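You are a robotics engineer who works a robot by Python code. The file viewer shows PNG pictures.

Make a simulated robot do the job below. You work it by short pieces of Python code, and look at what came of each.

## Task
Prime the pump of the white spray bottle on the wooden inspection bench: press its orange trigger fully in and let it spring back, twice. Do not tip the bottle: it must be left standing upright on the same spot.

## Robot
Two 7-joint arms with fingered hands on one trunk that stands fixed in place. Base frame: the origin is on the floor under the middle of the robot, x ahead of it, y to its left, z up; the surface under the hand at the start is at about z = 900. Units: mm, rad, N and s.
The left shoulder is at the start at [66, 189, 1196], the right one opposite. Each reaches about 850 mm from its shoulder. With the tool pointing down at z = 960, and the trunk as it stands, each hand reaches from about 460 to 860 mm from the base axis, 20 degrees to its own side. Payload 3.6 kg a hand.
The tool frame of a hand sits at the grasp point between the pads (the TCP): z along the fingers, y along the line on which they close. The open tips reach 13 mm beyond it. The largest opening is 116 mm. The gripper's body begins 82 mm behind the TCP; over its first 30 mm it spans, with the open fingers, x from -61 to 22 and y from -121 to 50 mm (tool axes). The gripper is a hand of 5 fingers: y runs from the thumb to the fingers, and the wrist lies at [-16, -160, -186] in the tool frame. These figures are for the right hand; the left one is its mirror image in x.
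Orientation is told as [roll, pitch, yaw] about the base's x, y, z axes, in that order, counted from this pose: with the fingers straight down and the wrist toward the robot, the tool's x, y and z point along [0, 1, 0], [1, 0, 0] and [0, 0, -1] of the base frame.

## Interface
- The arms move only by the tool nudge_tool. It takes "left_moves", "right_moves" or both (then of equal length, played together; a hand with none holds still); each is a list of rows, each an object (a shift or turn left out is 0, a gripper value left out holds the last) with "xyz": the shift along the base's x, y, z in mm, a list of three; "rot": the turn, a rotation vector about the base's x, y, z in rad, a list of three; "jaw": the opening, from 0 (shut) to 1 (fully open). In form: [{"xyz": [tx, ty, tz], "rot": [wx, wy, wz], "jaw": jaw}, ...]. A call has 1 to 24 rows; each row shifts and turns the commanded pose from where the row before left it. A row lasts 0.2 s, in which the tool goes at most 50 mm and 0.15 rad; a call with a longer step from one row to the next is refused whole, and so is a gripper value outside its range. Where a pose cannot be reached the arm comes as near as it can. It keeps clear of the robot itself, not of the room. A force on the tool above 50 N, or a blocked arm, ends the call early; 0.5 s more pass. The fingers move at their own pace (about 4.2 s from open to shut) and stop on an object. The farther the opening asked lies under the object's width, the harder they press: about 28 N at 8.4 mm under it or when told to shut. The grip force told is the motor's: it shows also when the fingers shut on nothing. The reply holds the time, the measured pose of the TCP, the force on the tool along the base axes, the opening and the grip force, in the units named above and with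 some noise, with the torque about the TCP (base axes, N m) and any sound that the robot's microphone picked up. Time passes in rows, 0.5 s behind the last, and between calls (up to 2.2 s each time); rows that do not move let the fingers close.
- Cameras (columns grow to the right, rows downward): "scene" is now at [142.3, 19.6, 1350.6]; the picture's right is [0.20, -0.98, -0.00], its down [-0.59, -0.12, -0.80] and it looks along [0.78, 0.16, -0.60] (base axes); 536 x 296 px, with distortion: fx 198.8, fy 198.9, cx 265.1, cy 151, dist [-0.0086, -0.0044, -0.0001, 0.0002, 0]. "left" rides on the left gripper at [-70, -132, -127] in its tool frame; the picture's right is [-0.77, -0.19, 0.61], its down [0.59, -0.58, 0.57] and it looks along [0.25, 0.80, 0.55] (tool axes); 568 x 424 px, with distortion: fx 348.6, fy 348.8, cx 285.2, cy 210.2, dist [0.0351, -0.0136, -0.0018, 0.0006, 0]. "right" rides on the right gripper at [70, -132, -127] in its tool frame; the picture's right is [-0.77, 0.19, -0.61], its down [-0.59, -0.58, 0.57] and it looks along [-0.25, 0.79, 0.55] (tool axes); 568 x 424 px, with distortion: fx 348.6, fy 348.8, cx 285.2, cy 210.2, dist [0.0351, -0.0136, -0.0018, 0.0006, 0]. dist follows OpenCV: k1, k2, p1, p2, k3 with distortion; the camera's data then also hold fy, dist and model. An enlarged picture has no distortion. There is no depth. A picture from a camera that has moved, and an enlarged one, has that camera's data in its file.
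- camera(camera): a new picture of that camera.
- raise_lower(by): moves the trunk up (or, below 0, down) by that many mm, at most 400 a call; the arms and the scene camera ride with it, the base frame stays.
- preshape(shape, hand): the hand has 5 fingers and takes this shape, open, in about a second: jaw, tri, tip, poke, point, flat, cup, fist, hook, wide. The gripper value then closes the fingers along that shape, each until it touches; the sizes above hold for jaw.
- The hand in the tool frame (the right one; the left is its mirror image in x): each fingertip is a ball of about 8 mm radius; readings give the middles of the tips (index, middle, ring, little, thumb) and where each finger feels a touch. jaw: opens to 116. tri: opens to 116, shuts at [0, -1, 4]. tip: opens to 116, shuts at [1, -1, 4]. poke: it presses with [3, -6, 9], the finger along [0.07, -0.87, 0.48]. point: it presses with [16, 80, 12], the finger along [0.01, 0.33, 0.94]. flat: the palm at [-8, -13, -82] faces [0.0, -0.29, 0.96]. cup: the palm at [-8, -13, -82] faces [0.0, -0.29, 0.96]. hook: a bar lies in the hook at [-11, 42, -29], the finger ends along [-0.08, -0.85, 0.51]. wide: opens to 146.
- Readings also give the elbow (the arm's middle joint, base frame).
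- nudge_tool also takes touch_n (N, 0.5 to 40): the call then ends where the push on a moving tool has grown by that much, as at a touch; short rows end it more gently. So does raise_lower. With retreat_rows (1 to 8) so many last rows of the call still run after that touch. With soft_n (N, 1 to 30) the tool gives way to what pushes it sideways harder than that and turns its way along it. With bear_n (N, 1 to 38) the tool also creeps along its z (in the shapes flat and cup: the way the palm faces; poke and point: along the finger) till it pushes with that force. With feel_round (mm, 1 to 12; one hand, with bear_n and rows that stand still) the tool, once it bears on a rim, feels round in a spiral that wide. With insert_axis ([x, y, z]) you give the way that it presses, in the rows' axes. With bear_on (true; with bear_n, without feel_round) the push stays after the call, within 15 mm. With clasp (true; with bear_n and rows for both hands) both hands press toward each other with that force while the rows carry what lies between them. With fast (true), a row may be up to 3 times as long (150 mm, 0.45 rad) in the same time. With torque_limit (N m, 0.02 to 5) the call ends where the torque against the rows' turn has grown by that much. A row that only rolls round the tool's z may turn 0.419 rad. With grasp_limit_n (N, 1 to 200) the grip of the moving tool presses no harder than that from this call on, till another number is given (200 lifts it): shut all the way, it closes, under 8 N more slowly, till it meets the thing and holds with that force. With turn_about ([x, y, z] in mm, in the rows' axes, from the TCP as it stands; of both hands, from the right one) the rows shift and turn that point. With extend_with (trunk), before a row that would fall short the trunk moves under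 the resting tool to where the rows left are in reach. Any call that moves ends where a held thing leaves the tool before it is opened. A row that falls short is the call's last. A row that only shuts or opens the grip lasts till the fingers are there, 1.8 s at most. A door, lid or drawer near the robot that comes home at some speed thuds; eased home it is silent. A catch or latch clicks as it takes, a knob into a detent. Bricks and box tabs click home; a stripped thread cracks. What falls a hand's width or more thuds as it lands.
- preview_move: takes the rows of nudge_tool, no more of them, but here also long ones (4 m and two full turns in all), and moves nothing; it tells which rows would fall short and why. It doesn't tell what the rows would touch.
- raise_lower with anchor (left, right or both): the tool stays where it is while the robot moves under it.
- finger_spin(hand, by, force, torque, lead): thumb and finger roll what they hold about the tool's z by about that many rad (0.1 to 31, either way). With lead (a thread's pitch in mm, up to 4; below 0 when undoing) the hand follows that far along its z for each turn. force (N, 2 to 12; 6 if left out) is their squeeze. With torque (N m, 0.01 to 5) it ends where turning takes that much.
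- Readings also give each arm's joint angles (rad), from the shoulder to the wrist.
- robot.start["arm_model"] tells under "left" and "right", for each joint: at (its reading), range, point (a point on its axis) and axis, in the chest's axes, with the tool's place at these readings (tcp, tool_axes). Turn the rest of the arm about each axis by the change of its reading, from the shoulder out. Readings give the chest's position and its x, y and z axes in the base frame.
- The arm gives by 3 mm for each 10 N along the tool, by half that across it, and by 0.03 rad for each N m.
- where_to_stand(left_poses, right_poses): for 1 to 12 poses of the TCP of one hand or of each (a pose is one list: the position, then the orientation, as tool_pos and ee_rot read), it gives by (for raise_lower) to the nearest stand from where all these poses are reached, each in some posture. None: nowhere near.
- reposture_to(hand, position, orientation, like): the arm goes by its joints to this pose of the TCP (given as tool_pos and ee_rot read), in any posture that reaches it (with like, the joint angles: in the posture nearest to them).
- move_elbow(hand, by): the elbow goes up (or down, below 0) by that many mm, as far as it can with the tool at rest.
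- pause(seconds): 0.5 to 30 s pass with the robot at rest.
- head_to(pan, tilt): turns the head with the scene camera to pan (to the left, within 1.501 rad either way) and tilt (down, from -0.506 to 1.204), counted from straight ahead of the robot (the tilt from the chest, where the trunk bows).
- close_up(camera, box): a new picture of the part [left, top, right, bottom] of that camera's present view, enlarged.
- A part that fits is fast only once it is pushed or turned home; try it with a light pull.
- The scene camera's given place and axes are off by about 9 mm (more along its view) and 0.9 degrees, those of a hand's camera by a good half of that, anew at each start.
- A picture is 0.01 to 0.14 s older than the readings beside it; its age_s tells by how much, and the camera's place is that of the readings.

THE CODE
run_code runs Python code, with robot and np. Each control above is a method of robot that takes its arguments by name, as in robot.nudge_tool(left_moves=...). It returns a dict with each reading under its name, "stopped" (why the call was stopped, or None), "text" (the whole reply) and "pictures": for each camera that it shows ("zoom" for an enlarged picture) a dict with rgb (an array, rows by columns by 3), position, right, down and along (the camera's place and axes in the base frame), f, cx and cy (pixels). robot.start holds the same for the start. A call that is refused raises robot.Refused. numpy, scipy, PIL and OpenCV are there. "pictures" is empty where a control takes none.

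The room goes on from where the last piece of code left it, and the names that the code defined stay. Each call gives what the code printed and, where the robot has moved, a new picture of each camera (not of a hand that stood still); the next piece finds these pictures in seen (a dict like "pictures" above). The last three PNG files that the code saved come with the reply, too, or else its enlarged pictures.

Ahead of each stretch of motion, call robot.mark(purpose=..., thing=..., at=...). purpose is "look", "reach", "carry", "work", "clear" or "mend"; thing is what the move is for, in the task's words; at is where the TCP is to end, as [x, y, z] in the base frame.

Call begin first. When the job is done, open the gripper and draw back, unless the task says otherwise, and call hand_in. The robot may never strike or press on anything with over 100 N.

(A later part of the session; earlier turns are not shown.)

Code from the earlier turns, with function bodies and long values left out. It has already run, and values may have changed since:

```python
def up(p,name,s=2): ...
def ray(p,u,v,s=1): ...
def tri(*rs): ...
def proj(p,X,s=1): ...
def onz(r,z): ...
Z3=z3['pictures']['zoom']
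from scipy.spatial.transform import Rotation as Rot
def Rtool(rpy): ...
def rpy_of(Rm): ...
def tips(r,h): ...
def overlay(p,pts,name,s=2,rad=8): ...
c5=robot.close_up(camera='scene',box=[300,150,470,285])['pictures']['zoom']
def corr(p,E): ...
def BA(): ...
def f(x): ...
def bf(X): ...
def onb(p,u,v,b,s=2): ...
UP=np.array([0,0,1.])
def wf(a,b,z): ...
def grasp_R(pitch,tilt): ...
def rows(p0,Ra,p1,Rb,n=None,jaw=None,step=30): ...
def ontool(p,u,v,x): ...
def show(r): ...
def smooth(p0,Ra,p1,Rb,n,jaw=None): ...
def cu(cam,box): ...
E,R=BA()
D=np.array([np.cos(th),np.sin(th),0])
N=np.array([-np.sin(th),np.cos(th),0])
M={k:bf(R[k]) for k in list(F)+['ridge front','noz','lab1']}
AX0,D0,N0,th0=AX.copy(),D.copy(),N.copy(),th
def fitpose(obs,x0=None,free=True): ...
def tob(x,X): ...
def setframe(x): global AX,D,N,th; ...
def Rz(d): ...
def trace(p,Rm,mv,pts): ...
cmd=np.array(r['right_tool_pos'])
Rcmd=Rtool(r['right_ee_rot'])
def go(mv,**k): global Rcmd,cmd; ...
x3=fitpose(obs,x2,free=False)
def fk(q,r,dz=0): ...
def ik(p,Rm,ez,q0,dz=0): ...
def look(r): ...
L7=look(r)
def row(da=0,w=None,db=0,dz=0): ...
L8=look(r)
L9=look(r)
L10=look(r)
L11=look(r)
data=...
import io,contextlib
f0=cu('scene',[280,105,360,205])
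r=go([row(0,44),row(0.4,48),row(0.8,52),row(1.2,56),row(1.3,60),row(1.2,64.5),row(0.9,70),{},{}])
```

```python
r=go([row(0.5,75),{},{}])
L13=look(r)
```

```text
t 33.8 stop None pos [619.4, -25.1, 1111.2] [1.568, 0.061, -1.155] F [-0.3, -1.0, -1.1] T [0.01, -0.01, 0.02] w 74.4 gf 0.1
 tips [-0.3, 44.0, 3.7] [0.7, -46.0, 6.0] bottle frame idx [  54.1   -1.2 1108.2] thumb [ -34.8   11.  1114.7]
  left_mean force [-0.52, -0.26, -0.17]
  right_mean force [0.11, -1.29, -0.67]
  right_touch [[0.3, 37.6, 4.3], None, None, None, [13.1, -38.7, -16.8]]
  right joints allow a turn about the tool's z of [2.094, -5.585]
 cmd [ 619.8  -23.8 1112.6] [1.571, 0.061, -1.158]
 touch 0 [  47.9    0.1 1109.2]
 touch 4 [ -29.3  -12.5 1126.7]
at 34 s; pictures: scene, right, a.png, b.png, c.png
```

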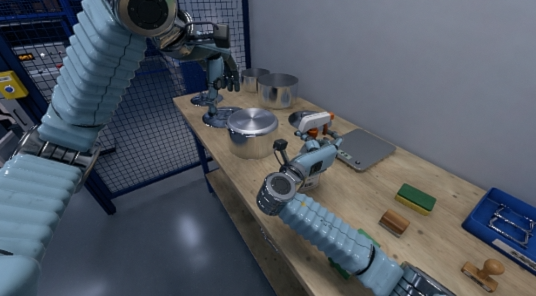

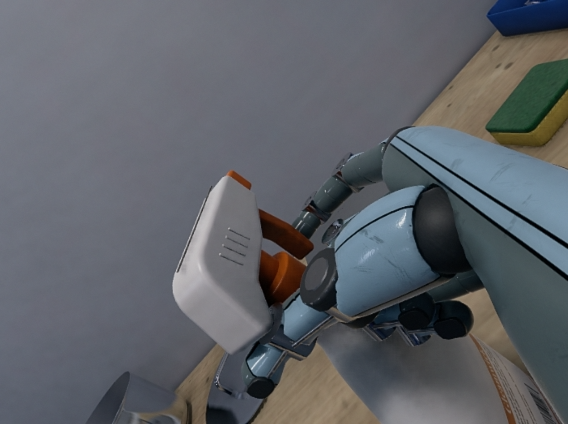

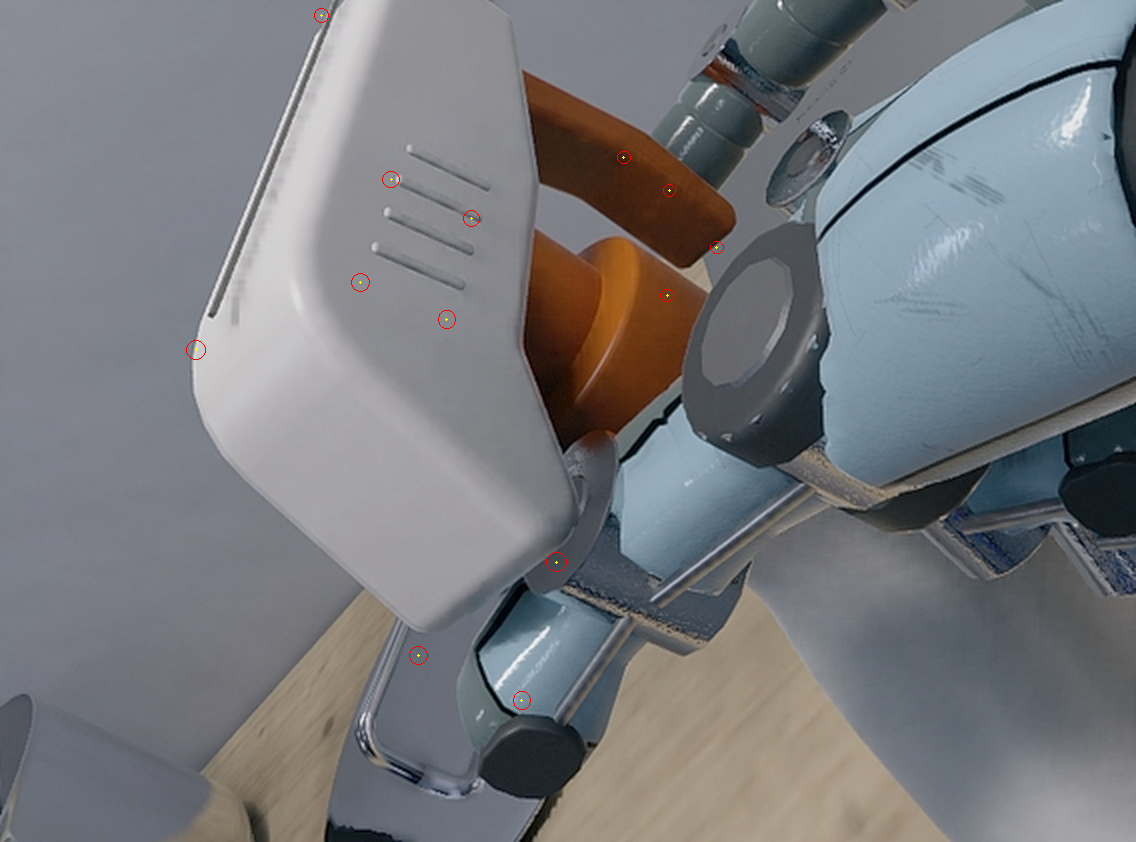

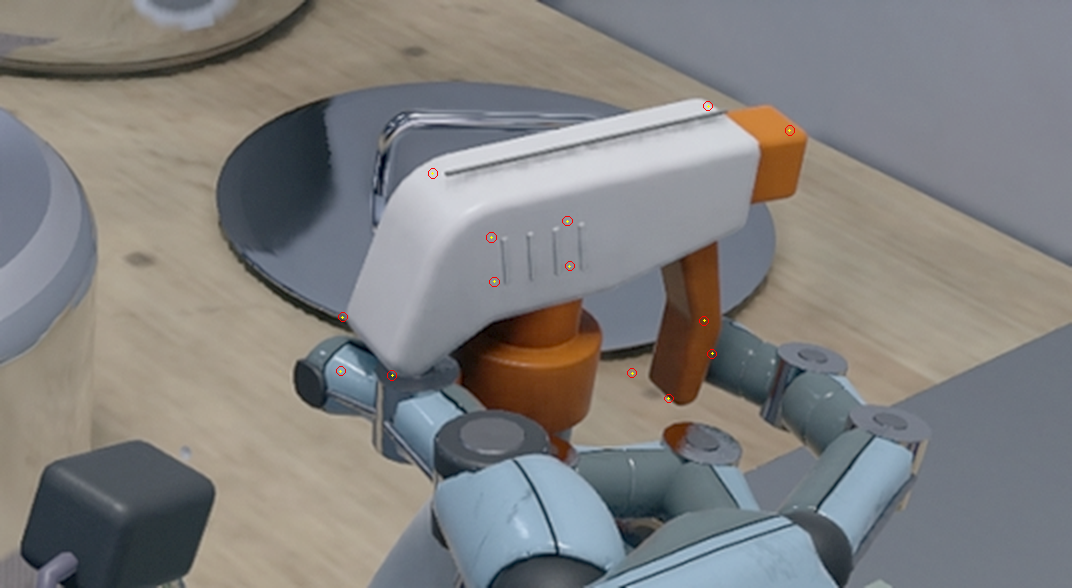

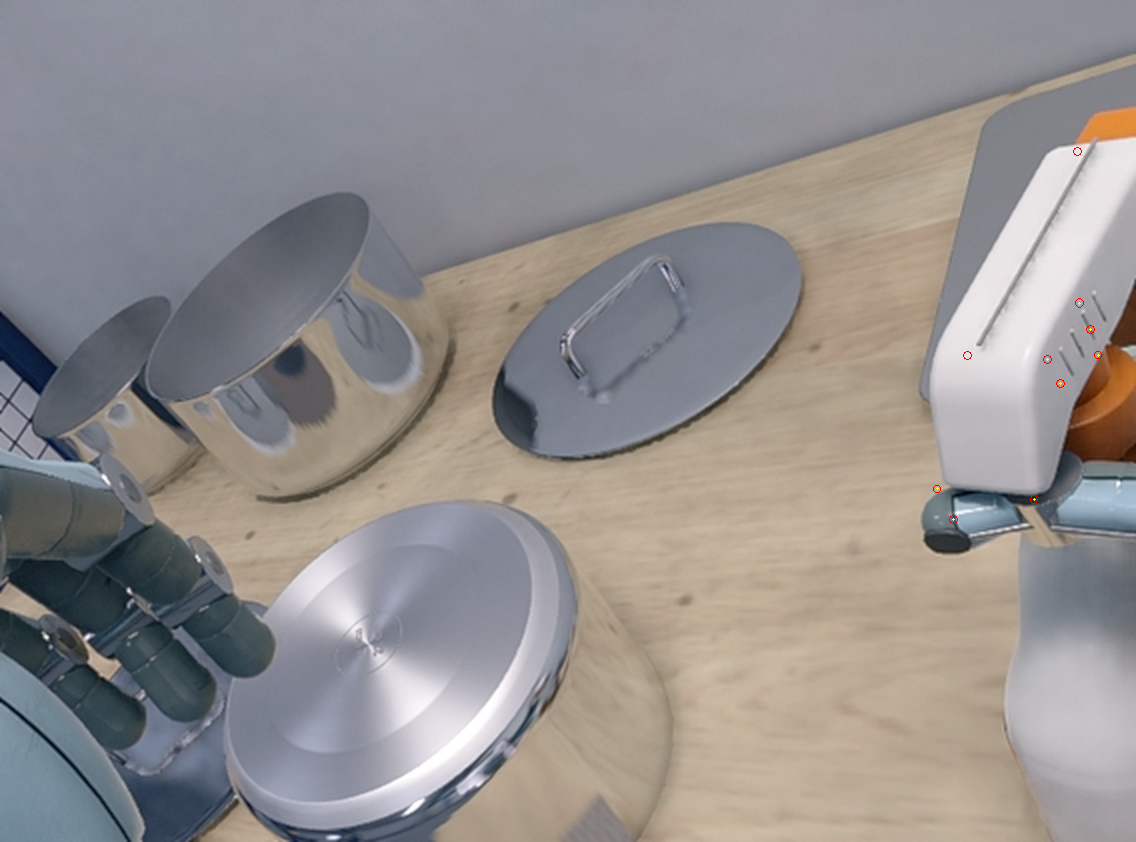

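```python
a,b,c=L13
def quick(L,A,B,C,extra=[],free=False):
    a,b,c=L
    obs=[(n,a,*uv) for n,uv in zip(['ridge rear','v1t','v1b','v4t','v4b'],A)]+[(n,b,*uv) for n,uv in zip(['ridge rear','ridge front','noz'],B)]*2+[(n,c,*uv) for n,uv in zip(['ridge rear','ridge front'],C)]+extra
    return fitpose(obs,x3,free=free)
x4=quick(L13,[(211,316),(374,246),(465,287),(408,148),(490,187)],[(446,174),(725,112),(807,136)],[(980,345),(1096,140)])
print(bf(x4[:3]));setframe(x4);print('tip',onb(corr(b,E),682,405,-5.5),'knee',onb(corr(b,E),720,326,-6));setframe(x3)
f1=cu('scene',[290,165,335,198]);up(f1,'a.png')
# barcode corners in the bottle frame from the start pictures
AXs,Ds,Ns=AX0,D0,N0
for n,(u1,u2) in {'barBL':((311,160),(91,358)),'barTL':((316,137),(96,338))}.items():
    X,e=tri(ray(corr(c5,E),*u1,3),ray(corr(Z3,E),*u2,1));M[n]=np.array([(X-AXs)@Ds,(X-AXs)@Ns,X[2]]);print(n,M[n],e)
overlay(corr(f1,E),[wf(*M[k]) for k in ('barBL','barTL')],'a.png',rad=1)
overlay(corr(f0,E),[wf(*M[k]) for k in ('barBL','barTL')],'b.png',rad=1)
```

```text
pose [613.7 -19.9 900.  -60.5  -0.    0. ] res [ 0.4  0.5  0.3  1.1 -0.3  0.7 -0.1  0.8 -0.5  0.9  0.7  0.5  0.4 -0.4
  0.4 -0.3  0.7  0.5  0.4 -0.4  0.4 -0.3  0.6  0.6  0.   0.5  0.  -0.
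  0. ]
[  2.8  -2.4 900. ]
tip [  40.5   -5.5 1101. ] knee [  45.8   -6.  1121.3]
barBL [-12.7 -27.8 924.4] [0.1, 0.1]
barTL [-14.3 -29.6 941.7] [0.0, 0.0]
at 34 s; pictures: a.png, b.png
```

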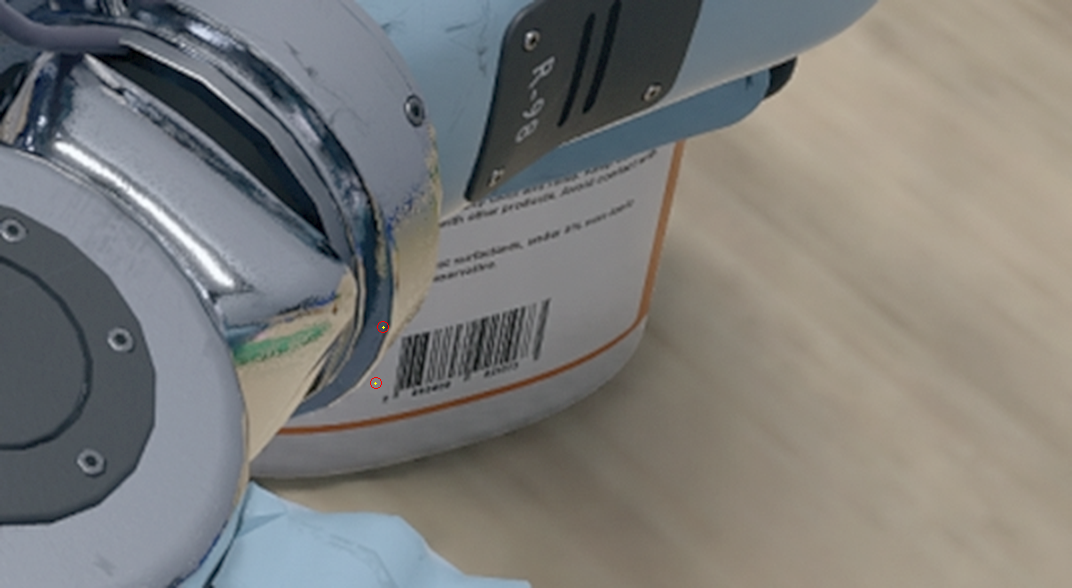

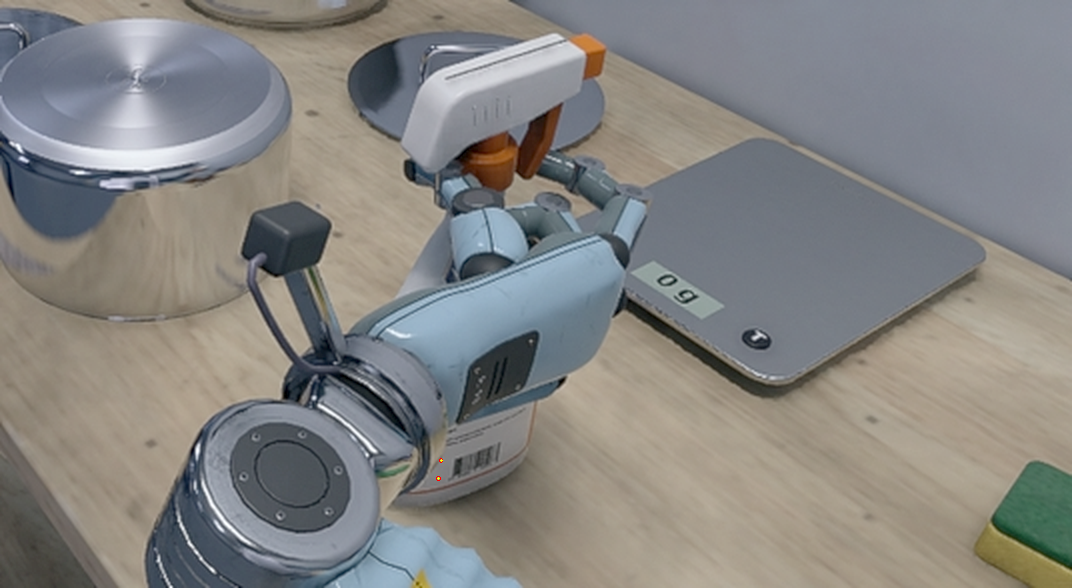

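```python
mv=[row(1.5,None,-1.2,-1.2),row(1.0,70,-1.0,-0.3),row(0,65)]
press=[row(-0.8,60.5),row(-1.1,56),row(-1.1,51.5),row(-1.0,47),row(-0.8,42),row(-0.5,37)]
for m in press: m['rot']=(N*0.003).tolist()
mv+=press+[{}]*5
robot.mark(purpose='work',thing='orange trigger of the white spray bottle',at=(cmd+sum(np.array(m.get('xyz',[0,0,0.])) for m in mv)).tolist())
r=go(mv,grasp_limit_n=24);print(r['right_elbow'])
L14=look(r)
```

```text
t 37.3 stop None pos [616.1, -23.1, 1109.3] [1.568, 0.082, -1.157] F [-0.5, 0.6, -0.7] T [0.05, 0.09, 0.0] w 46.9 gf 24.1
 tips [-0.8, 29.9, 5.3] [0.9, -30.0, 4.5] bottle frame idx [  36.9    0.  1106. ] thumb [ -22.4    5.9 1112.6]
  left_mean force [0.15, 0.06, -0.32]
  right_mean force [0.01, 0.57, -0.31]
  right_touch [[2.5, 26.6, 4.3], None, None, None, [3.8, -19.2, -11.3]]
  right joints allow a turn about the tool's z of [1.92, -5.585]
  heard click
 cmd [ 616.5  -22.4 1111.1] [1.569, 0.079, -1.158]
[259.9, -202.5, 1028.7]
 touch 0 [  33.7   -0.6 1109.6]
 touch 4 [ -13.3  -11.  1114.7]
at 37 s; pictures: scene, right, a.png, b.png, c.png
```

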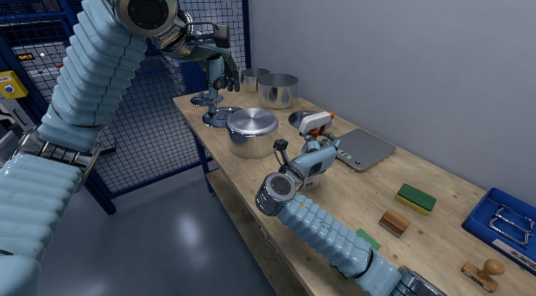

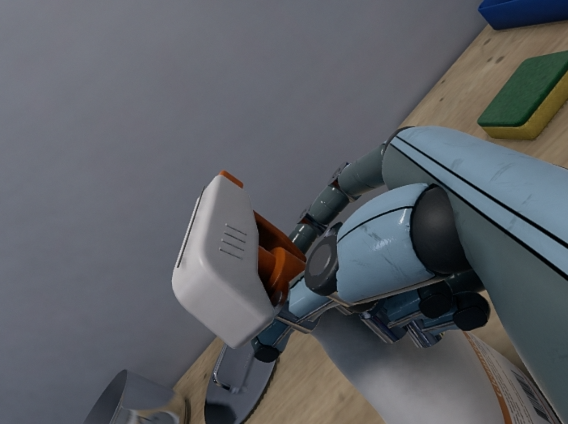

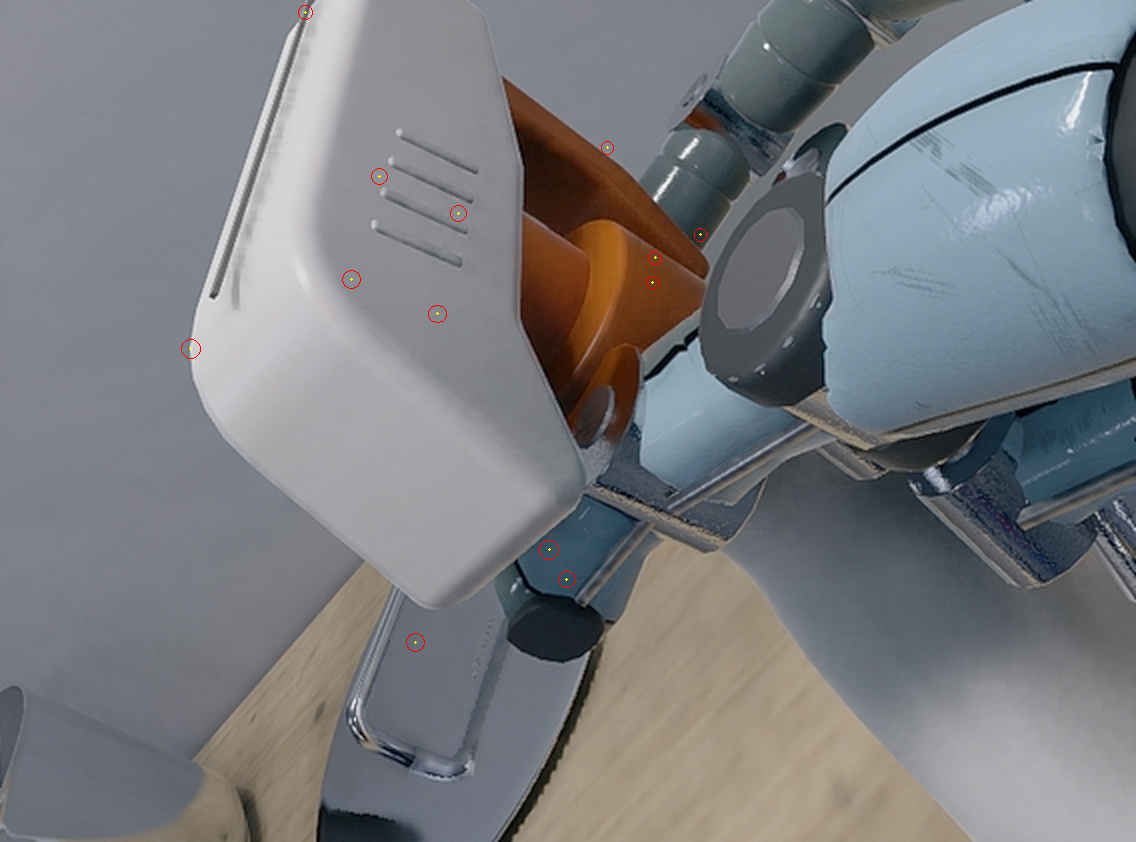

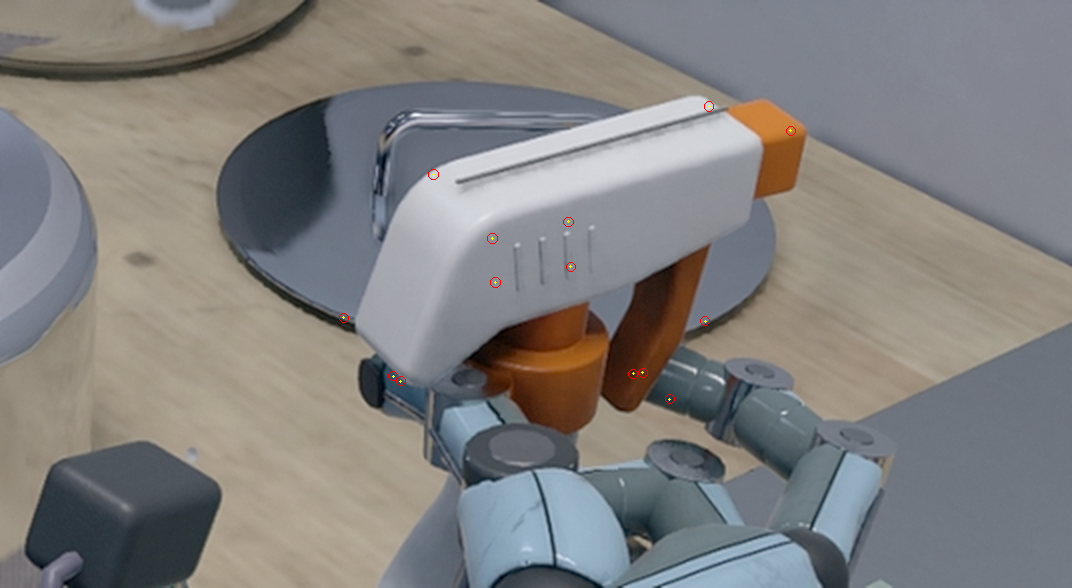

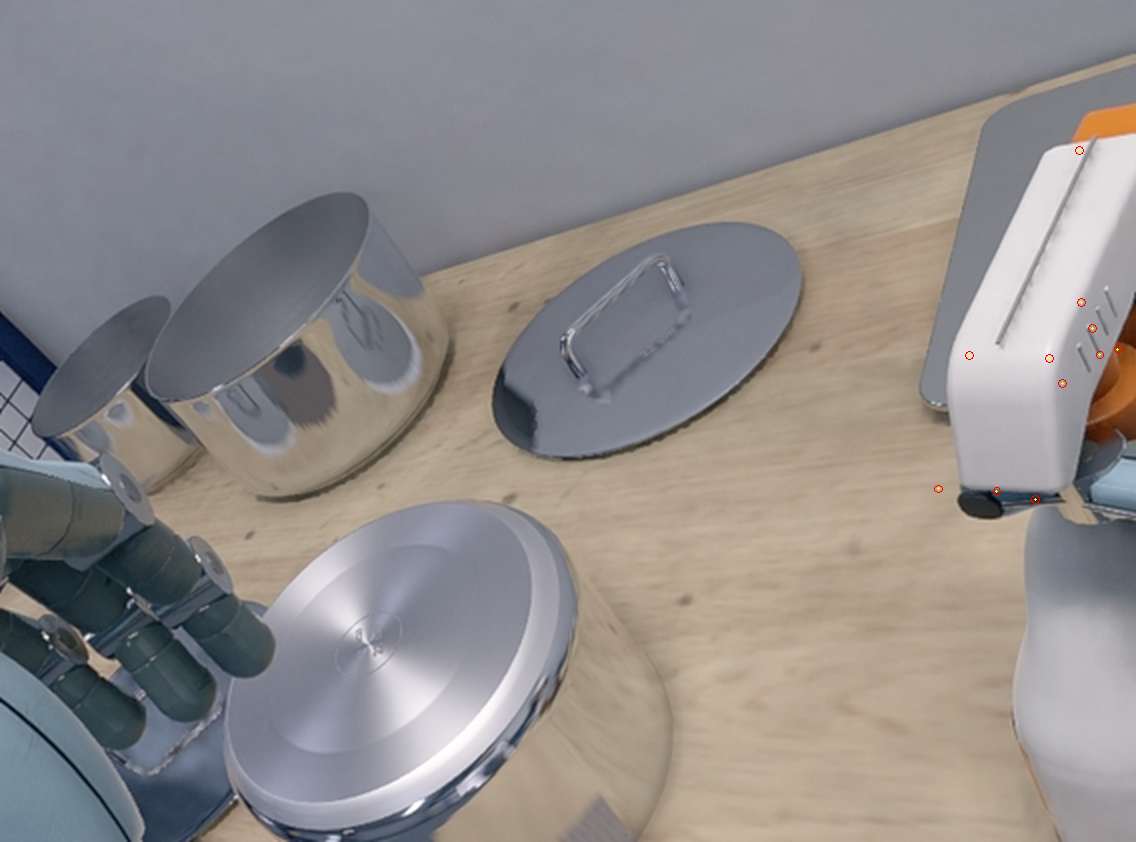

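```python
x5=quick(L14,[(214,296),(374,225),(462,264),(399,132),(478,172)],[(457,181),(726,109),(806,128)],[(999,345),(1096,139)])
setframe(x5);print('tip',onb(corr(L14[1],E),628,411,-5.5));setframe(x3)
rel=[row(0,44),row(0.5,48),row(1.0,52),row(1.3,56),row(1.4,60),row(1.3,64.5)]
for m in rel: m['rot']=(-N*0.003).tolist()
mv=rel+[row(1.0,70,0,-0.3),row(0.5,75,0,-1),row(0,80,0,-1),{},{}]
robot.mark(purpose='work',thing='orange trigger of the white spray bottle',at=(cmd+7*D-2.3*UP).tolist())
r=go(mv);print(r['right_elbow'])
L15=look(r)
```

```text
pose [612.8 -21.2 900.  -56.9  -0.    0. ] res [ 1.2  0.5  0.9  0.8  0.4  0.5  0.4  0.9  0.2  0.7  0.6  0.4  0.2 -0.3
  0.4  0.5  0.6  0.4  0.2 -0.3  0.4  0.5 -0.2 -0.1 -0.9  0.3  0.  -0.
  0. ]
tip [  25.2   -5.5 1102.3]
t 40.5 stop None pos [618.7, -30.3, 1108.4] [1.574, 0.058, -1.157] F [-1.3, 0.0, -0.2] T [0.01, 0.03, 0.0] w 81.8 gf 0.1
 tips [-0.7, 48.3, 5.0] [-0.3, -49.6, 4.8] bottle frame idx [  62.7   -3.7 1104.9] thumb [ -34.4    7.1 1111. ]
  left_mean force [-0.09, -0.03, -0.12]
  right_mean force [-0.78, 0.12, -0.05]
  right_touch [None, [-11.8, -8.1, -12.3], None, None, None]
  right joints allow a turn about the tool's z of [2.094, -5.585]
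 cmd [ 620.   -28.5 1108.8] [1.571, 0.061, -1.158]
[258.6, -209.4, 1032.8]
 touch 1 [   4.1  -14.5 1097.1]
at 41 s; pictures: scene, right, a.png, b.png, c.png
```

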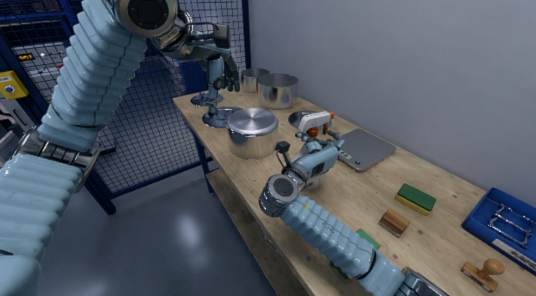

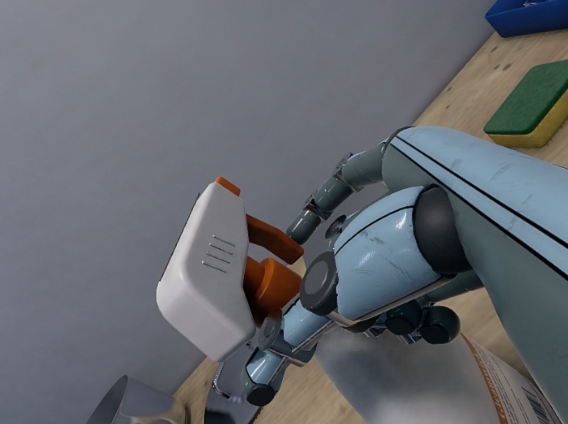

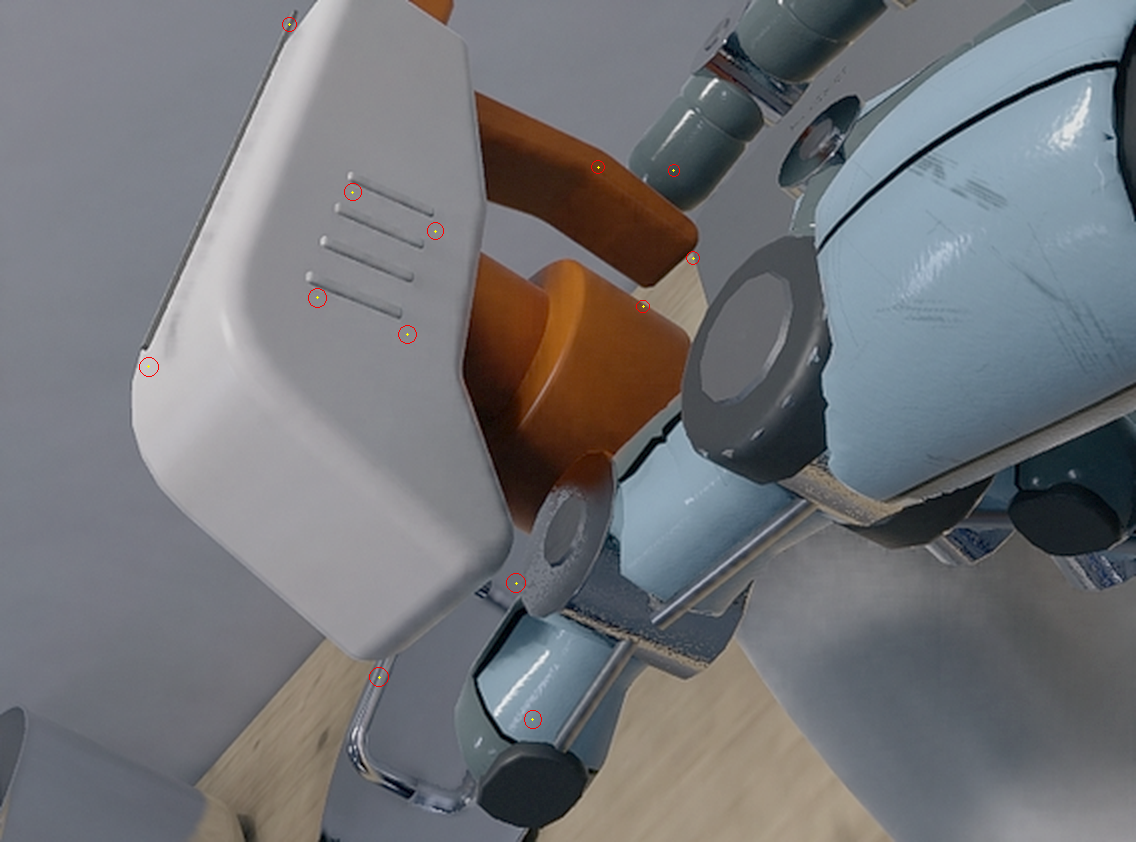

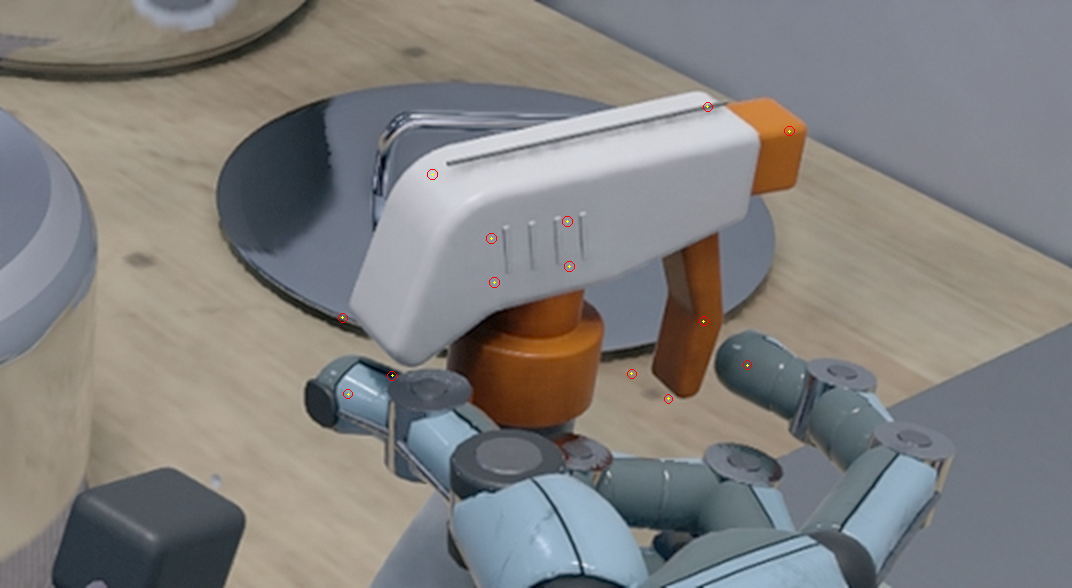

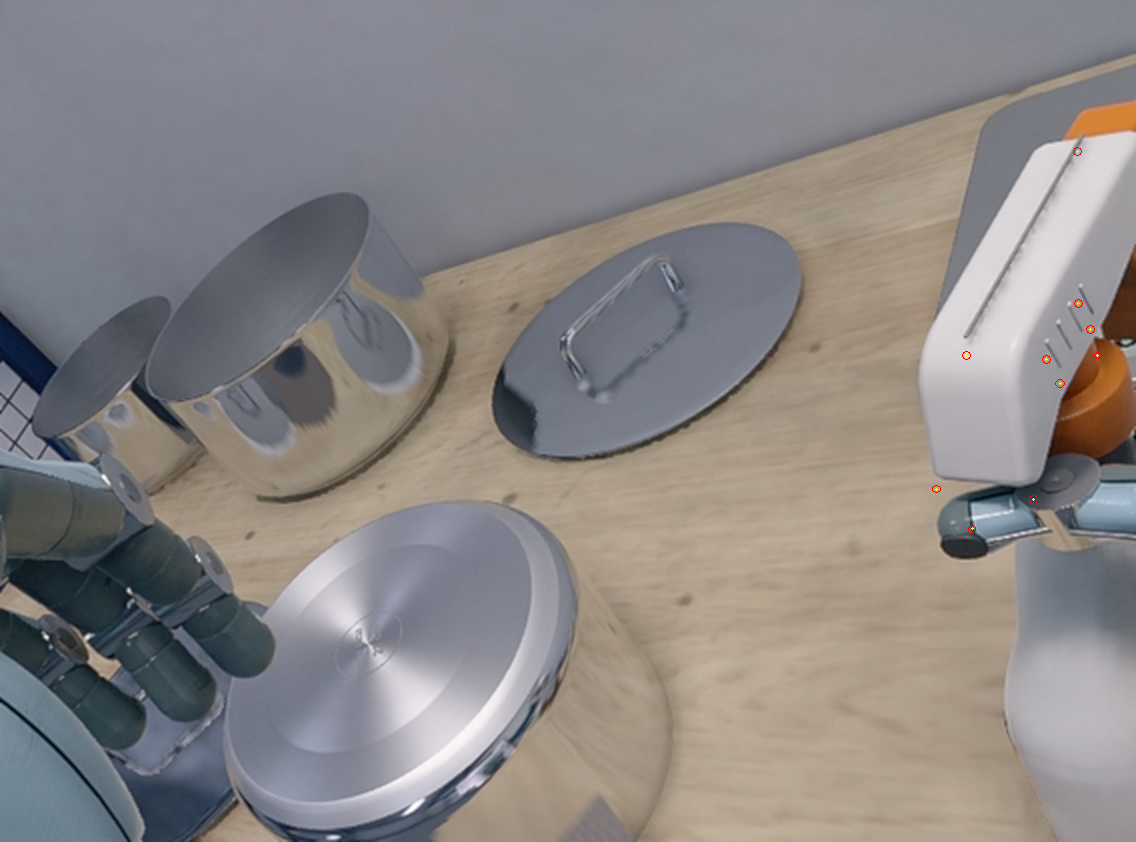

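```python
mv=[row(db=-d) for d in (1.5,2,2.5,4,7,11,15)]
p1=cmd-43*N;end=np.array([500.,-125,1150]);Rend=Rz(15)@grasp_R(8,15)
rv=Rot.from_matrix(Rend@Rcmd.T).as_rotvec();ks=np.array([17,20,21,21,19,15,9,3.]);ks/=ks.sum()
mv+=[{'xyz':((end-p1)*k).tolist(),'rot':(rv*k).tolist(),'jaw':1.0} for k in ks]
pv=robot.preview_move(right_moves=mv)['text'];print(pv)
if pv.startswith('every row'):
    robot.mark(purpose='clear',thing='white spray bottle',at=end.tolist())
    r=go(mv,grasp_limit_n=200);print(r['right_elbow'])
```

```text
right hand would fall short: row 14 (row 14: joint 4 at its end (1 is at the shoulder); short by 7.0 mm and 0.035 rad; the last pose is in reach with the trunk moved by 50.0 mm; with extend_with the robot looks for a place from which the rows are in reach)
right fingertips at the last pose, as now bent (base frame): [[536.0, -156.0, 1141.0], [456.0, -141.0, 1153.0], [440.0, -147.0, 1141.0], [429.0, -152.0, 1133.0], [468.0, -89.0, 1154.0]]
at 41 s; pictures: scene
```

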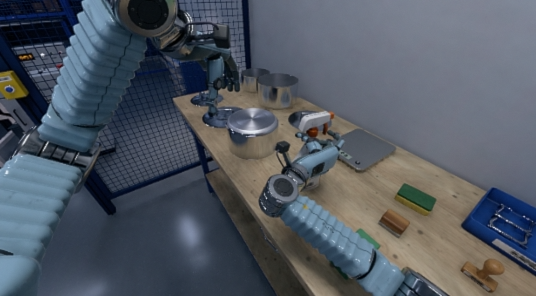

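```python
mv=[row(db=-d) for d in (1.5,2,2.5,4,7,11,15)]
end=np.array([535.,-150,1135]);Rend=Rz(10)@grasp_R(8,15)
rv=Rot.from_matrix(Rend@Rcmd.T).as_rotvec()
mv+=[{'xyz':((end-p1)*k).tolist(),'rot':(rv*k).tolist(),'jaw':1.0} for k in ks]
pv=robot.preview_move(right_moves=mv)['text'];print(pv)
trace(cmd,Rcmd,mv,[[0,48.6,4.3],[0,-49.5,4.3]])
if pv.startswith('every row'):
    robot.mark(purpose='clear',thing='white spray bottle',at=end.tolist())
    r=go(mv,grasp_limit_n=200);print(r['right_elbow'])
    L16=look(r)
```

```text
every row is in reach
right fingertips at the last pose, as now bent (base frame): [[569.0, -184.0, 1126.0], [490.0, -162.0, 1138.0], [474.0, -167.0, 1126.0], [462.0, -171.0, 1118.0], [507.0, -111.0, 1139.0]]
[  62.    -4.  1105.8] [ -35.3    7.1 1111.8]
[  62.    -6.  1105.8] [ -35.3    5.1 1111.8]
[  62.    -8.5 1105.8] [ -35.3    2.6 1111.8]
[  62.   -12.5 1105.8] [ -35.3   -1.4 1111.8]
[  62.   -19.5 1105.8] [ -35.3   -8.4 1111.8]
[  62.   -30.5 1105.8] [ -35.3  -19.4 1111.8]
[  62.   -45.5 1105.8] [ -35.3  -34.4 1111.8]
[  70.5  -56.  1108.9] [ -27.1  -48.8 1115.5]
[  80.3  -68.3 1112.5] [ -17.5  -65.8 1120. ]
[  90.5  -81.4 1116.1] [  -7.2  -83.6 1124.8]
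[ 100.6  -94.5 1119.7] [   3.2 -101.4 1129.7]
[ 109.6 -106.3 1122.8] [  12.8 -117.4 1134.2]
[ 116.6 -115.8 1125.2] [  20.4 -130.1 1137.8]
[ 120.8 -121.5 1126.7] [  25.  -137.7 1140. ]
[ 122.2 -123.4 1127.1] [  26.5 -140.2 1140.8]
t 43.9 stop None pos [534.3, -152.5, 1132.8] [1.308, 0.14, -0.869] F [0.0, 0.1, 0.4] T [0.02, -0.01, 0.02] w 115.0 gf 0.1
 tips [-0.5, 64.7, 4.3] [0.8, -64.6, 4.6] bottle frame idx [ 139.6 -122.5 1122.2] thumb [  13.6 -144.2 1141.4]
  right joints allow a turn about the tool's z of [1.047, -1.222]
 cmd [ 535. -150. 1135.] [1.309, 0.14, -0.87]
[174.9, -371.3, 1038.1]
at 44 s; pictures: scene, right, a.png, b.png, c.png
```

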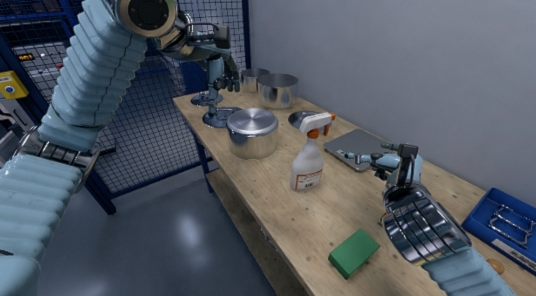

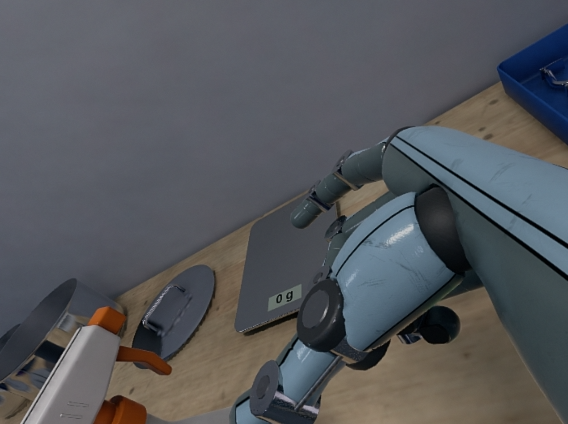

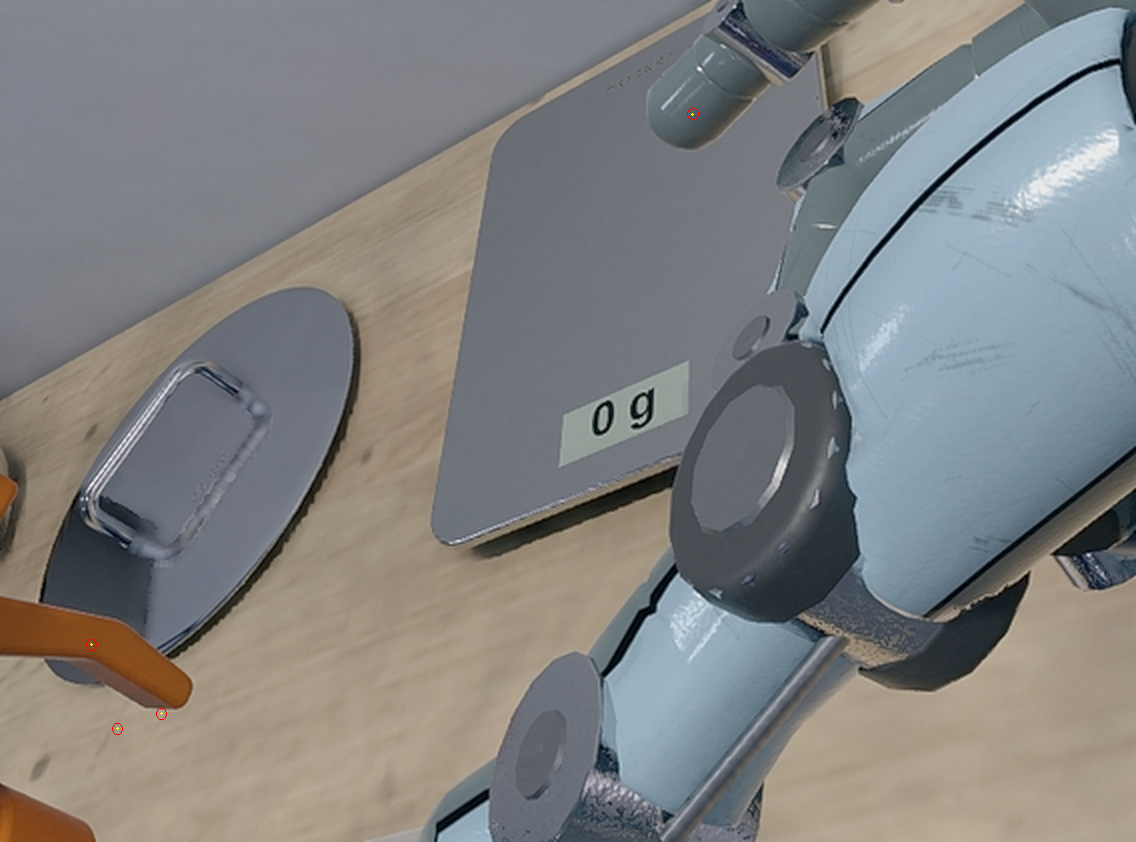

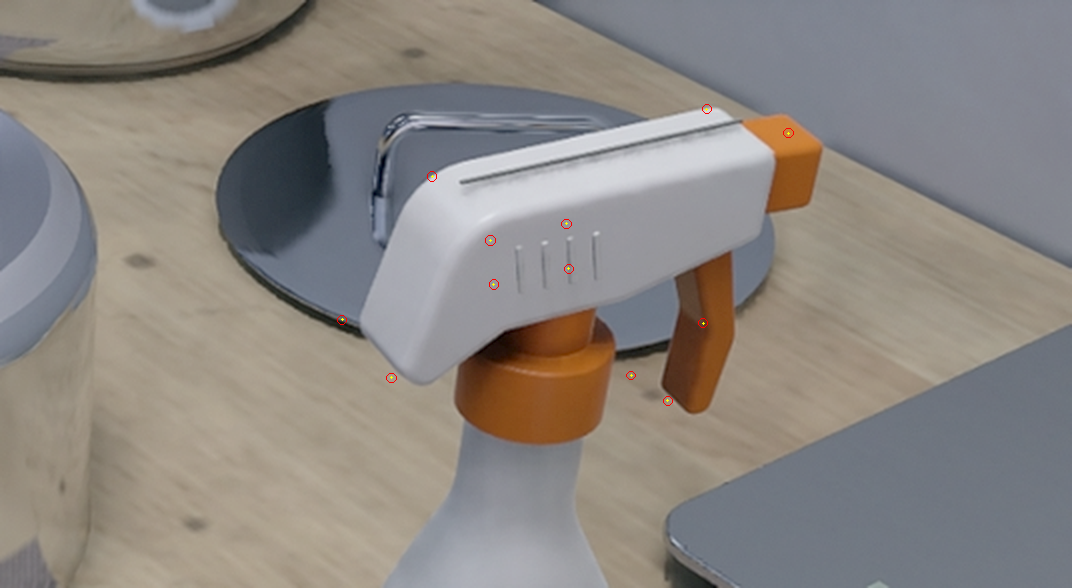

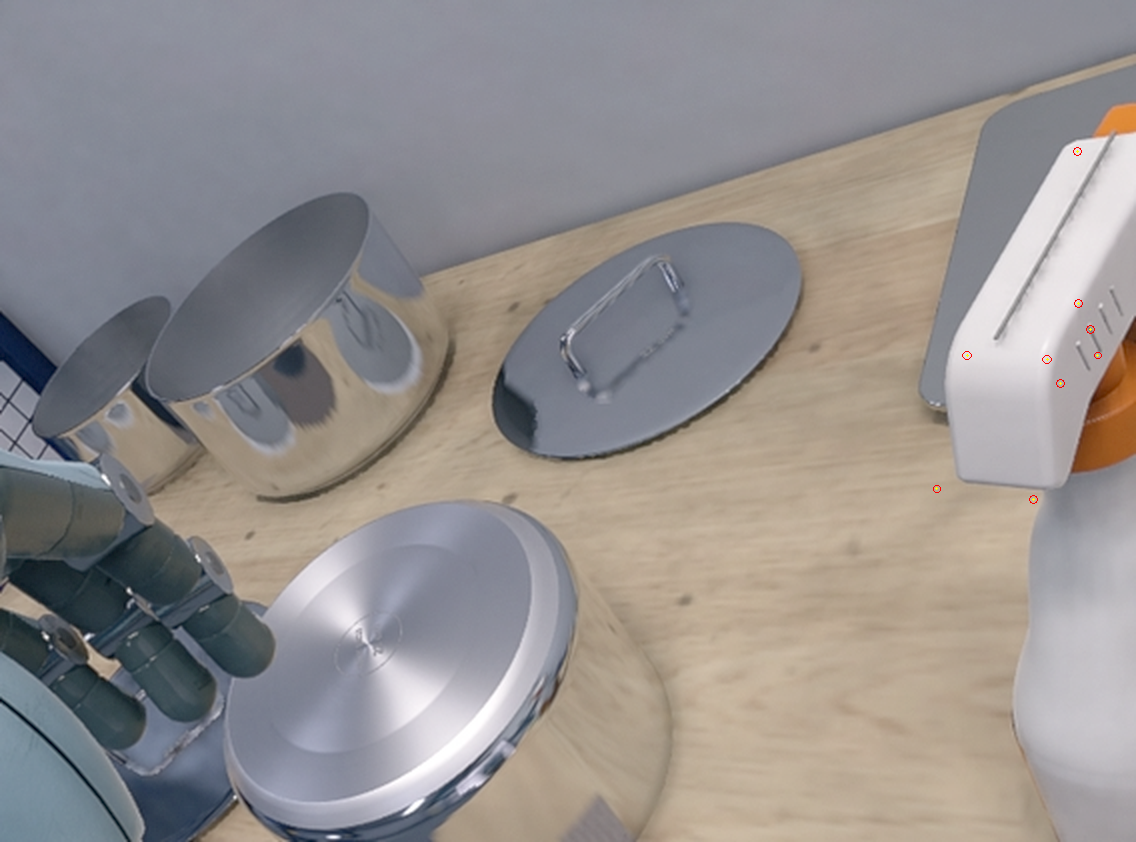

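```python
x6=quick(L16,[],[(461,182),(741,121),(822,146)],[(997,338),(1114,133)])
print('shift',x6[:2]-AX0[:2],'turn',x6[3]+46);setframe(x6);print('tip',onb(corr(L16[1],E),696,413,-5.5))
g=cu('scene',[270,105,400,285])
blk=[onz(ray(corr(c5,E),*uv,3),932) for uv in [(696,437),(847,562),(634,768),(483,607)]]
overlay(corr(g,E),blk+[wf(*M[k]) for k in ('lab1','barBL','ridge rear')],'a.png',s=3,rad=2)
```

```text
pose [612.1 -22.8 900.  -61.4   0.    0. ] res [ 0.1  0.3  0.1 -0.5  0.4 -0.4  0.1  0.3  0.1 -0.5  0.4 -0.4 -0.3  1.2
  0.3  0.6 -0.   0.   0. ]
shift [-2.2 -1.4] turn -15.38434561629576
tip [  40.6   -5.5 1101.2]
at 44 s; pictures: a.png
```

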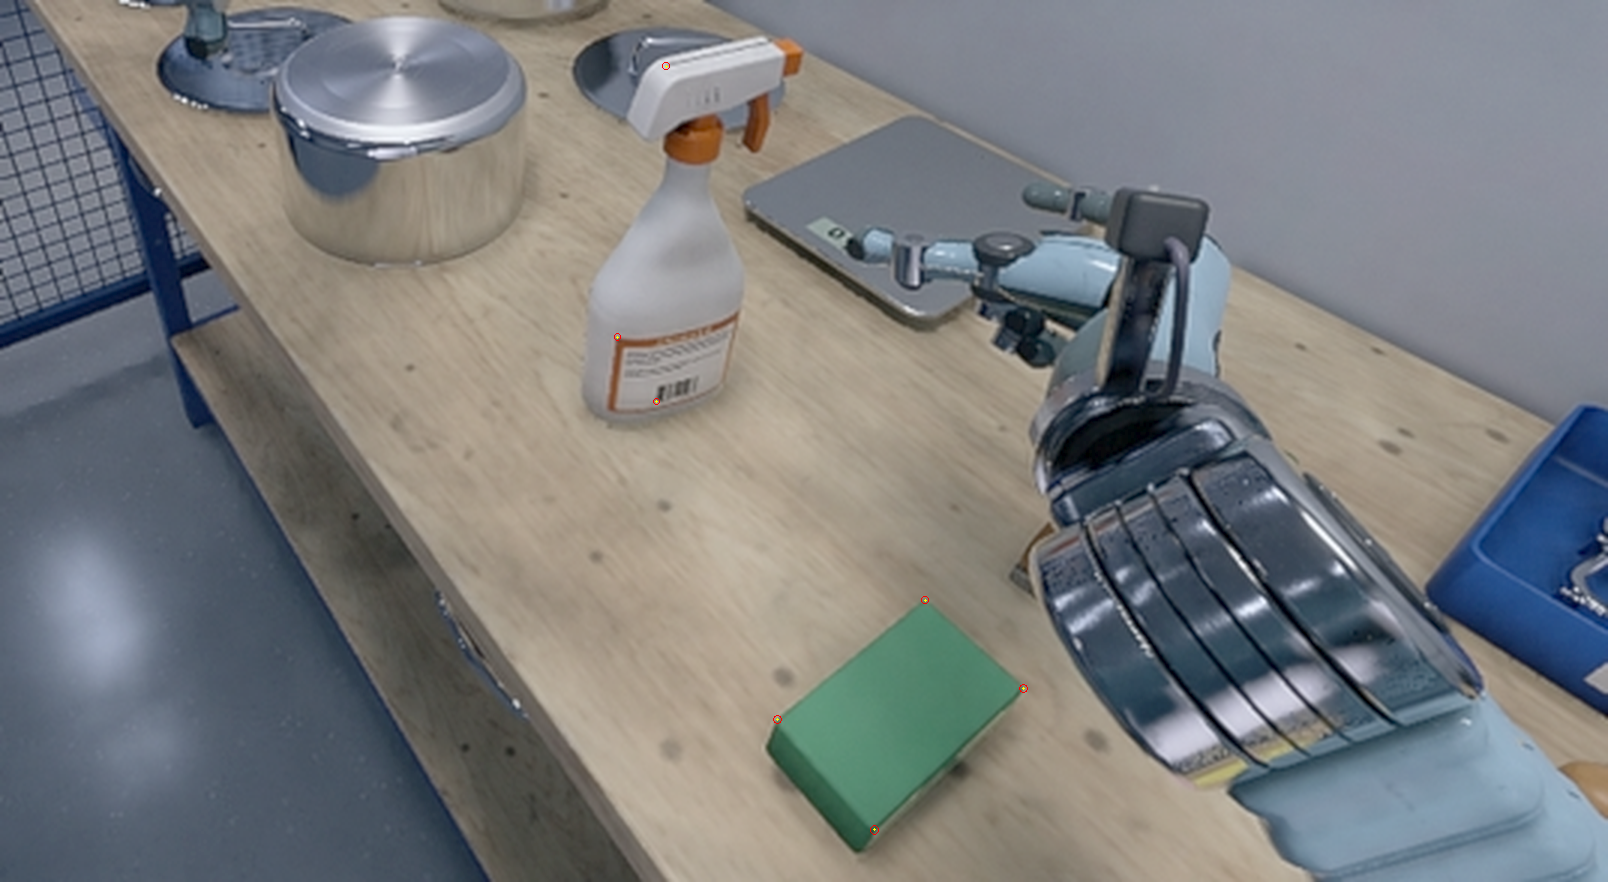

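Request:
hand_in()

```text
Handed in.
```

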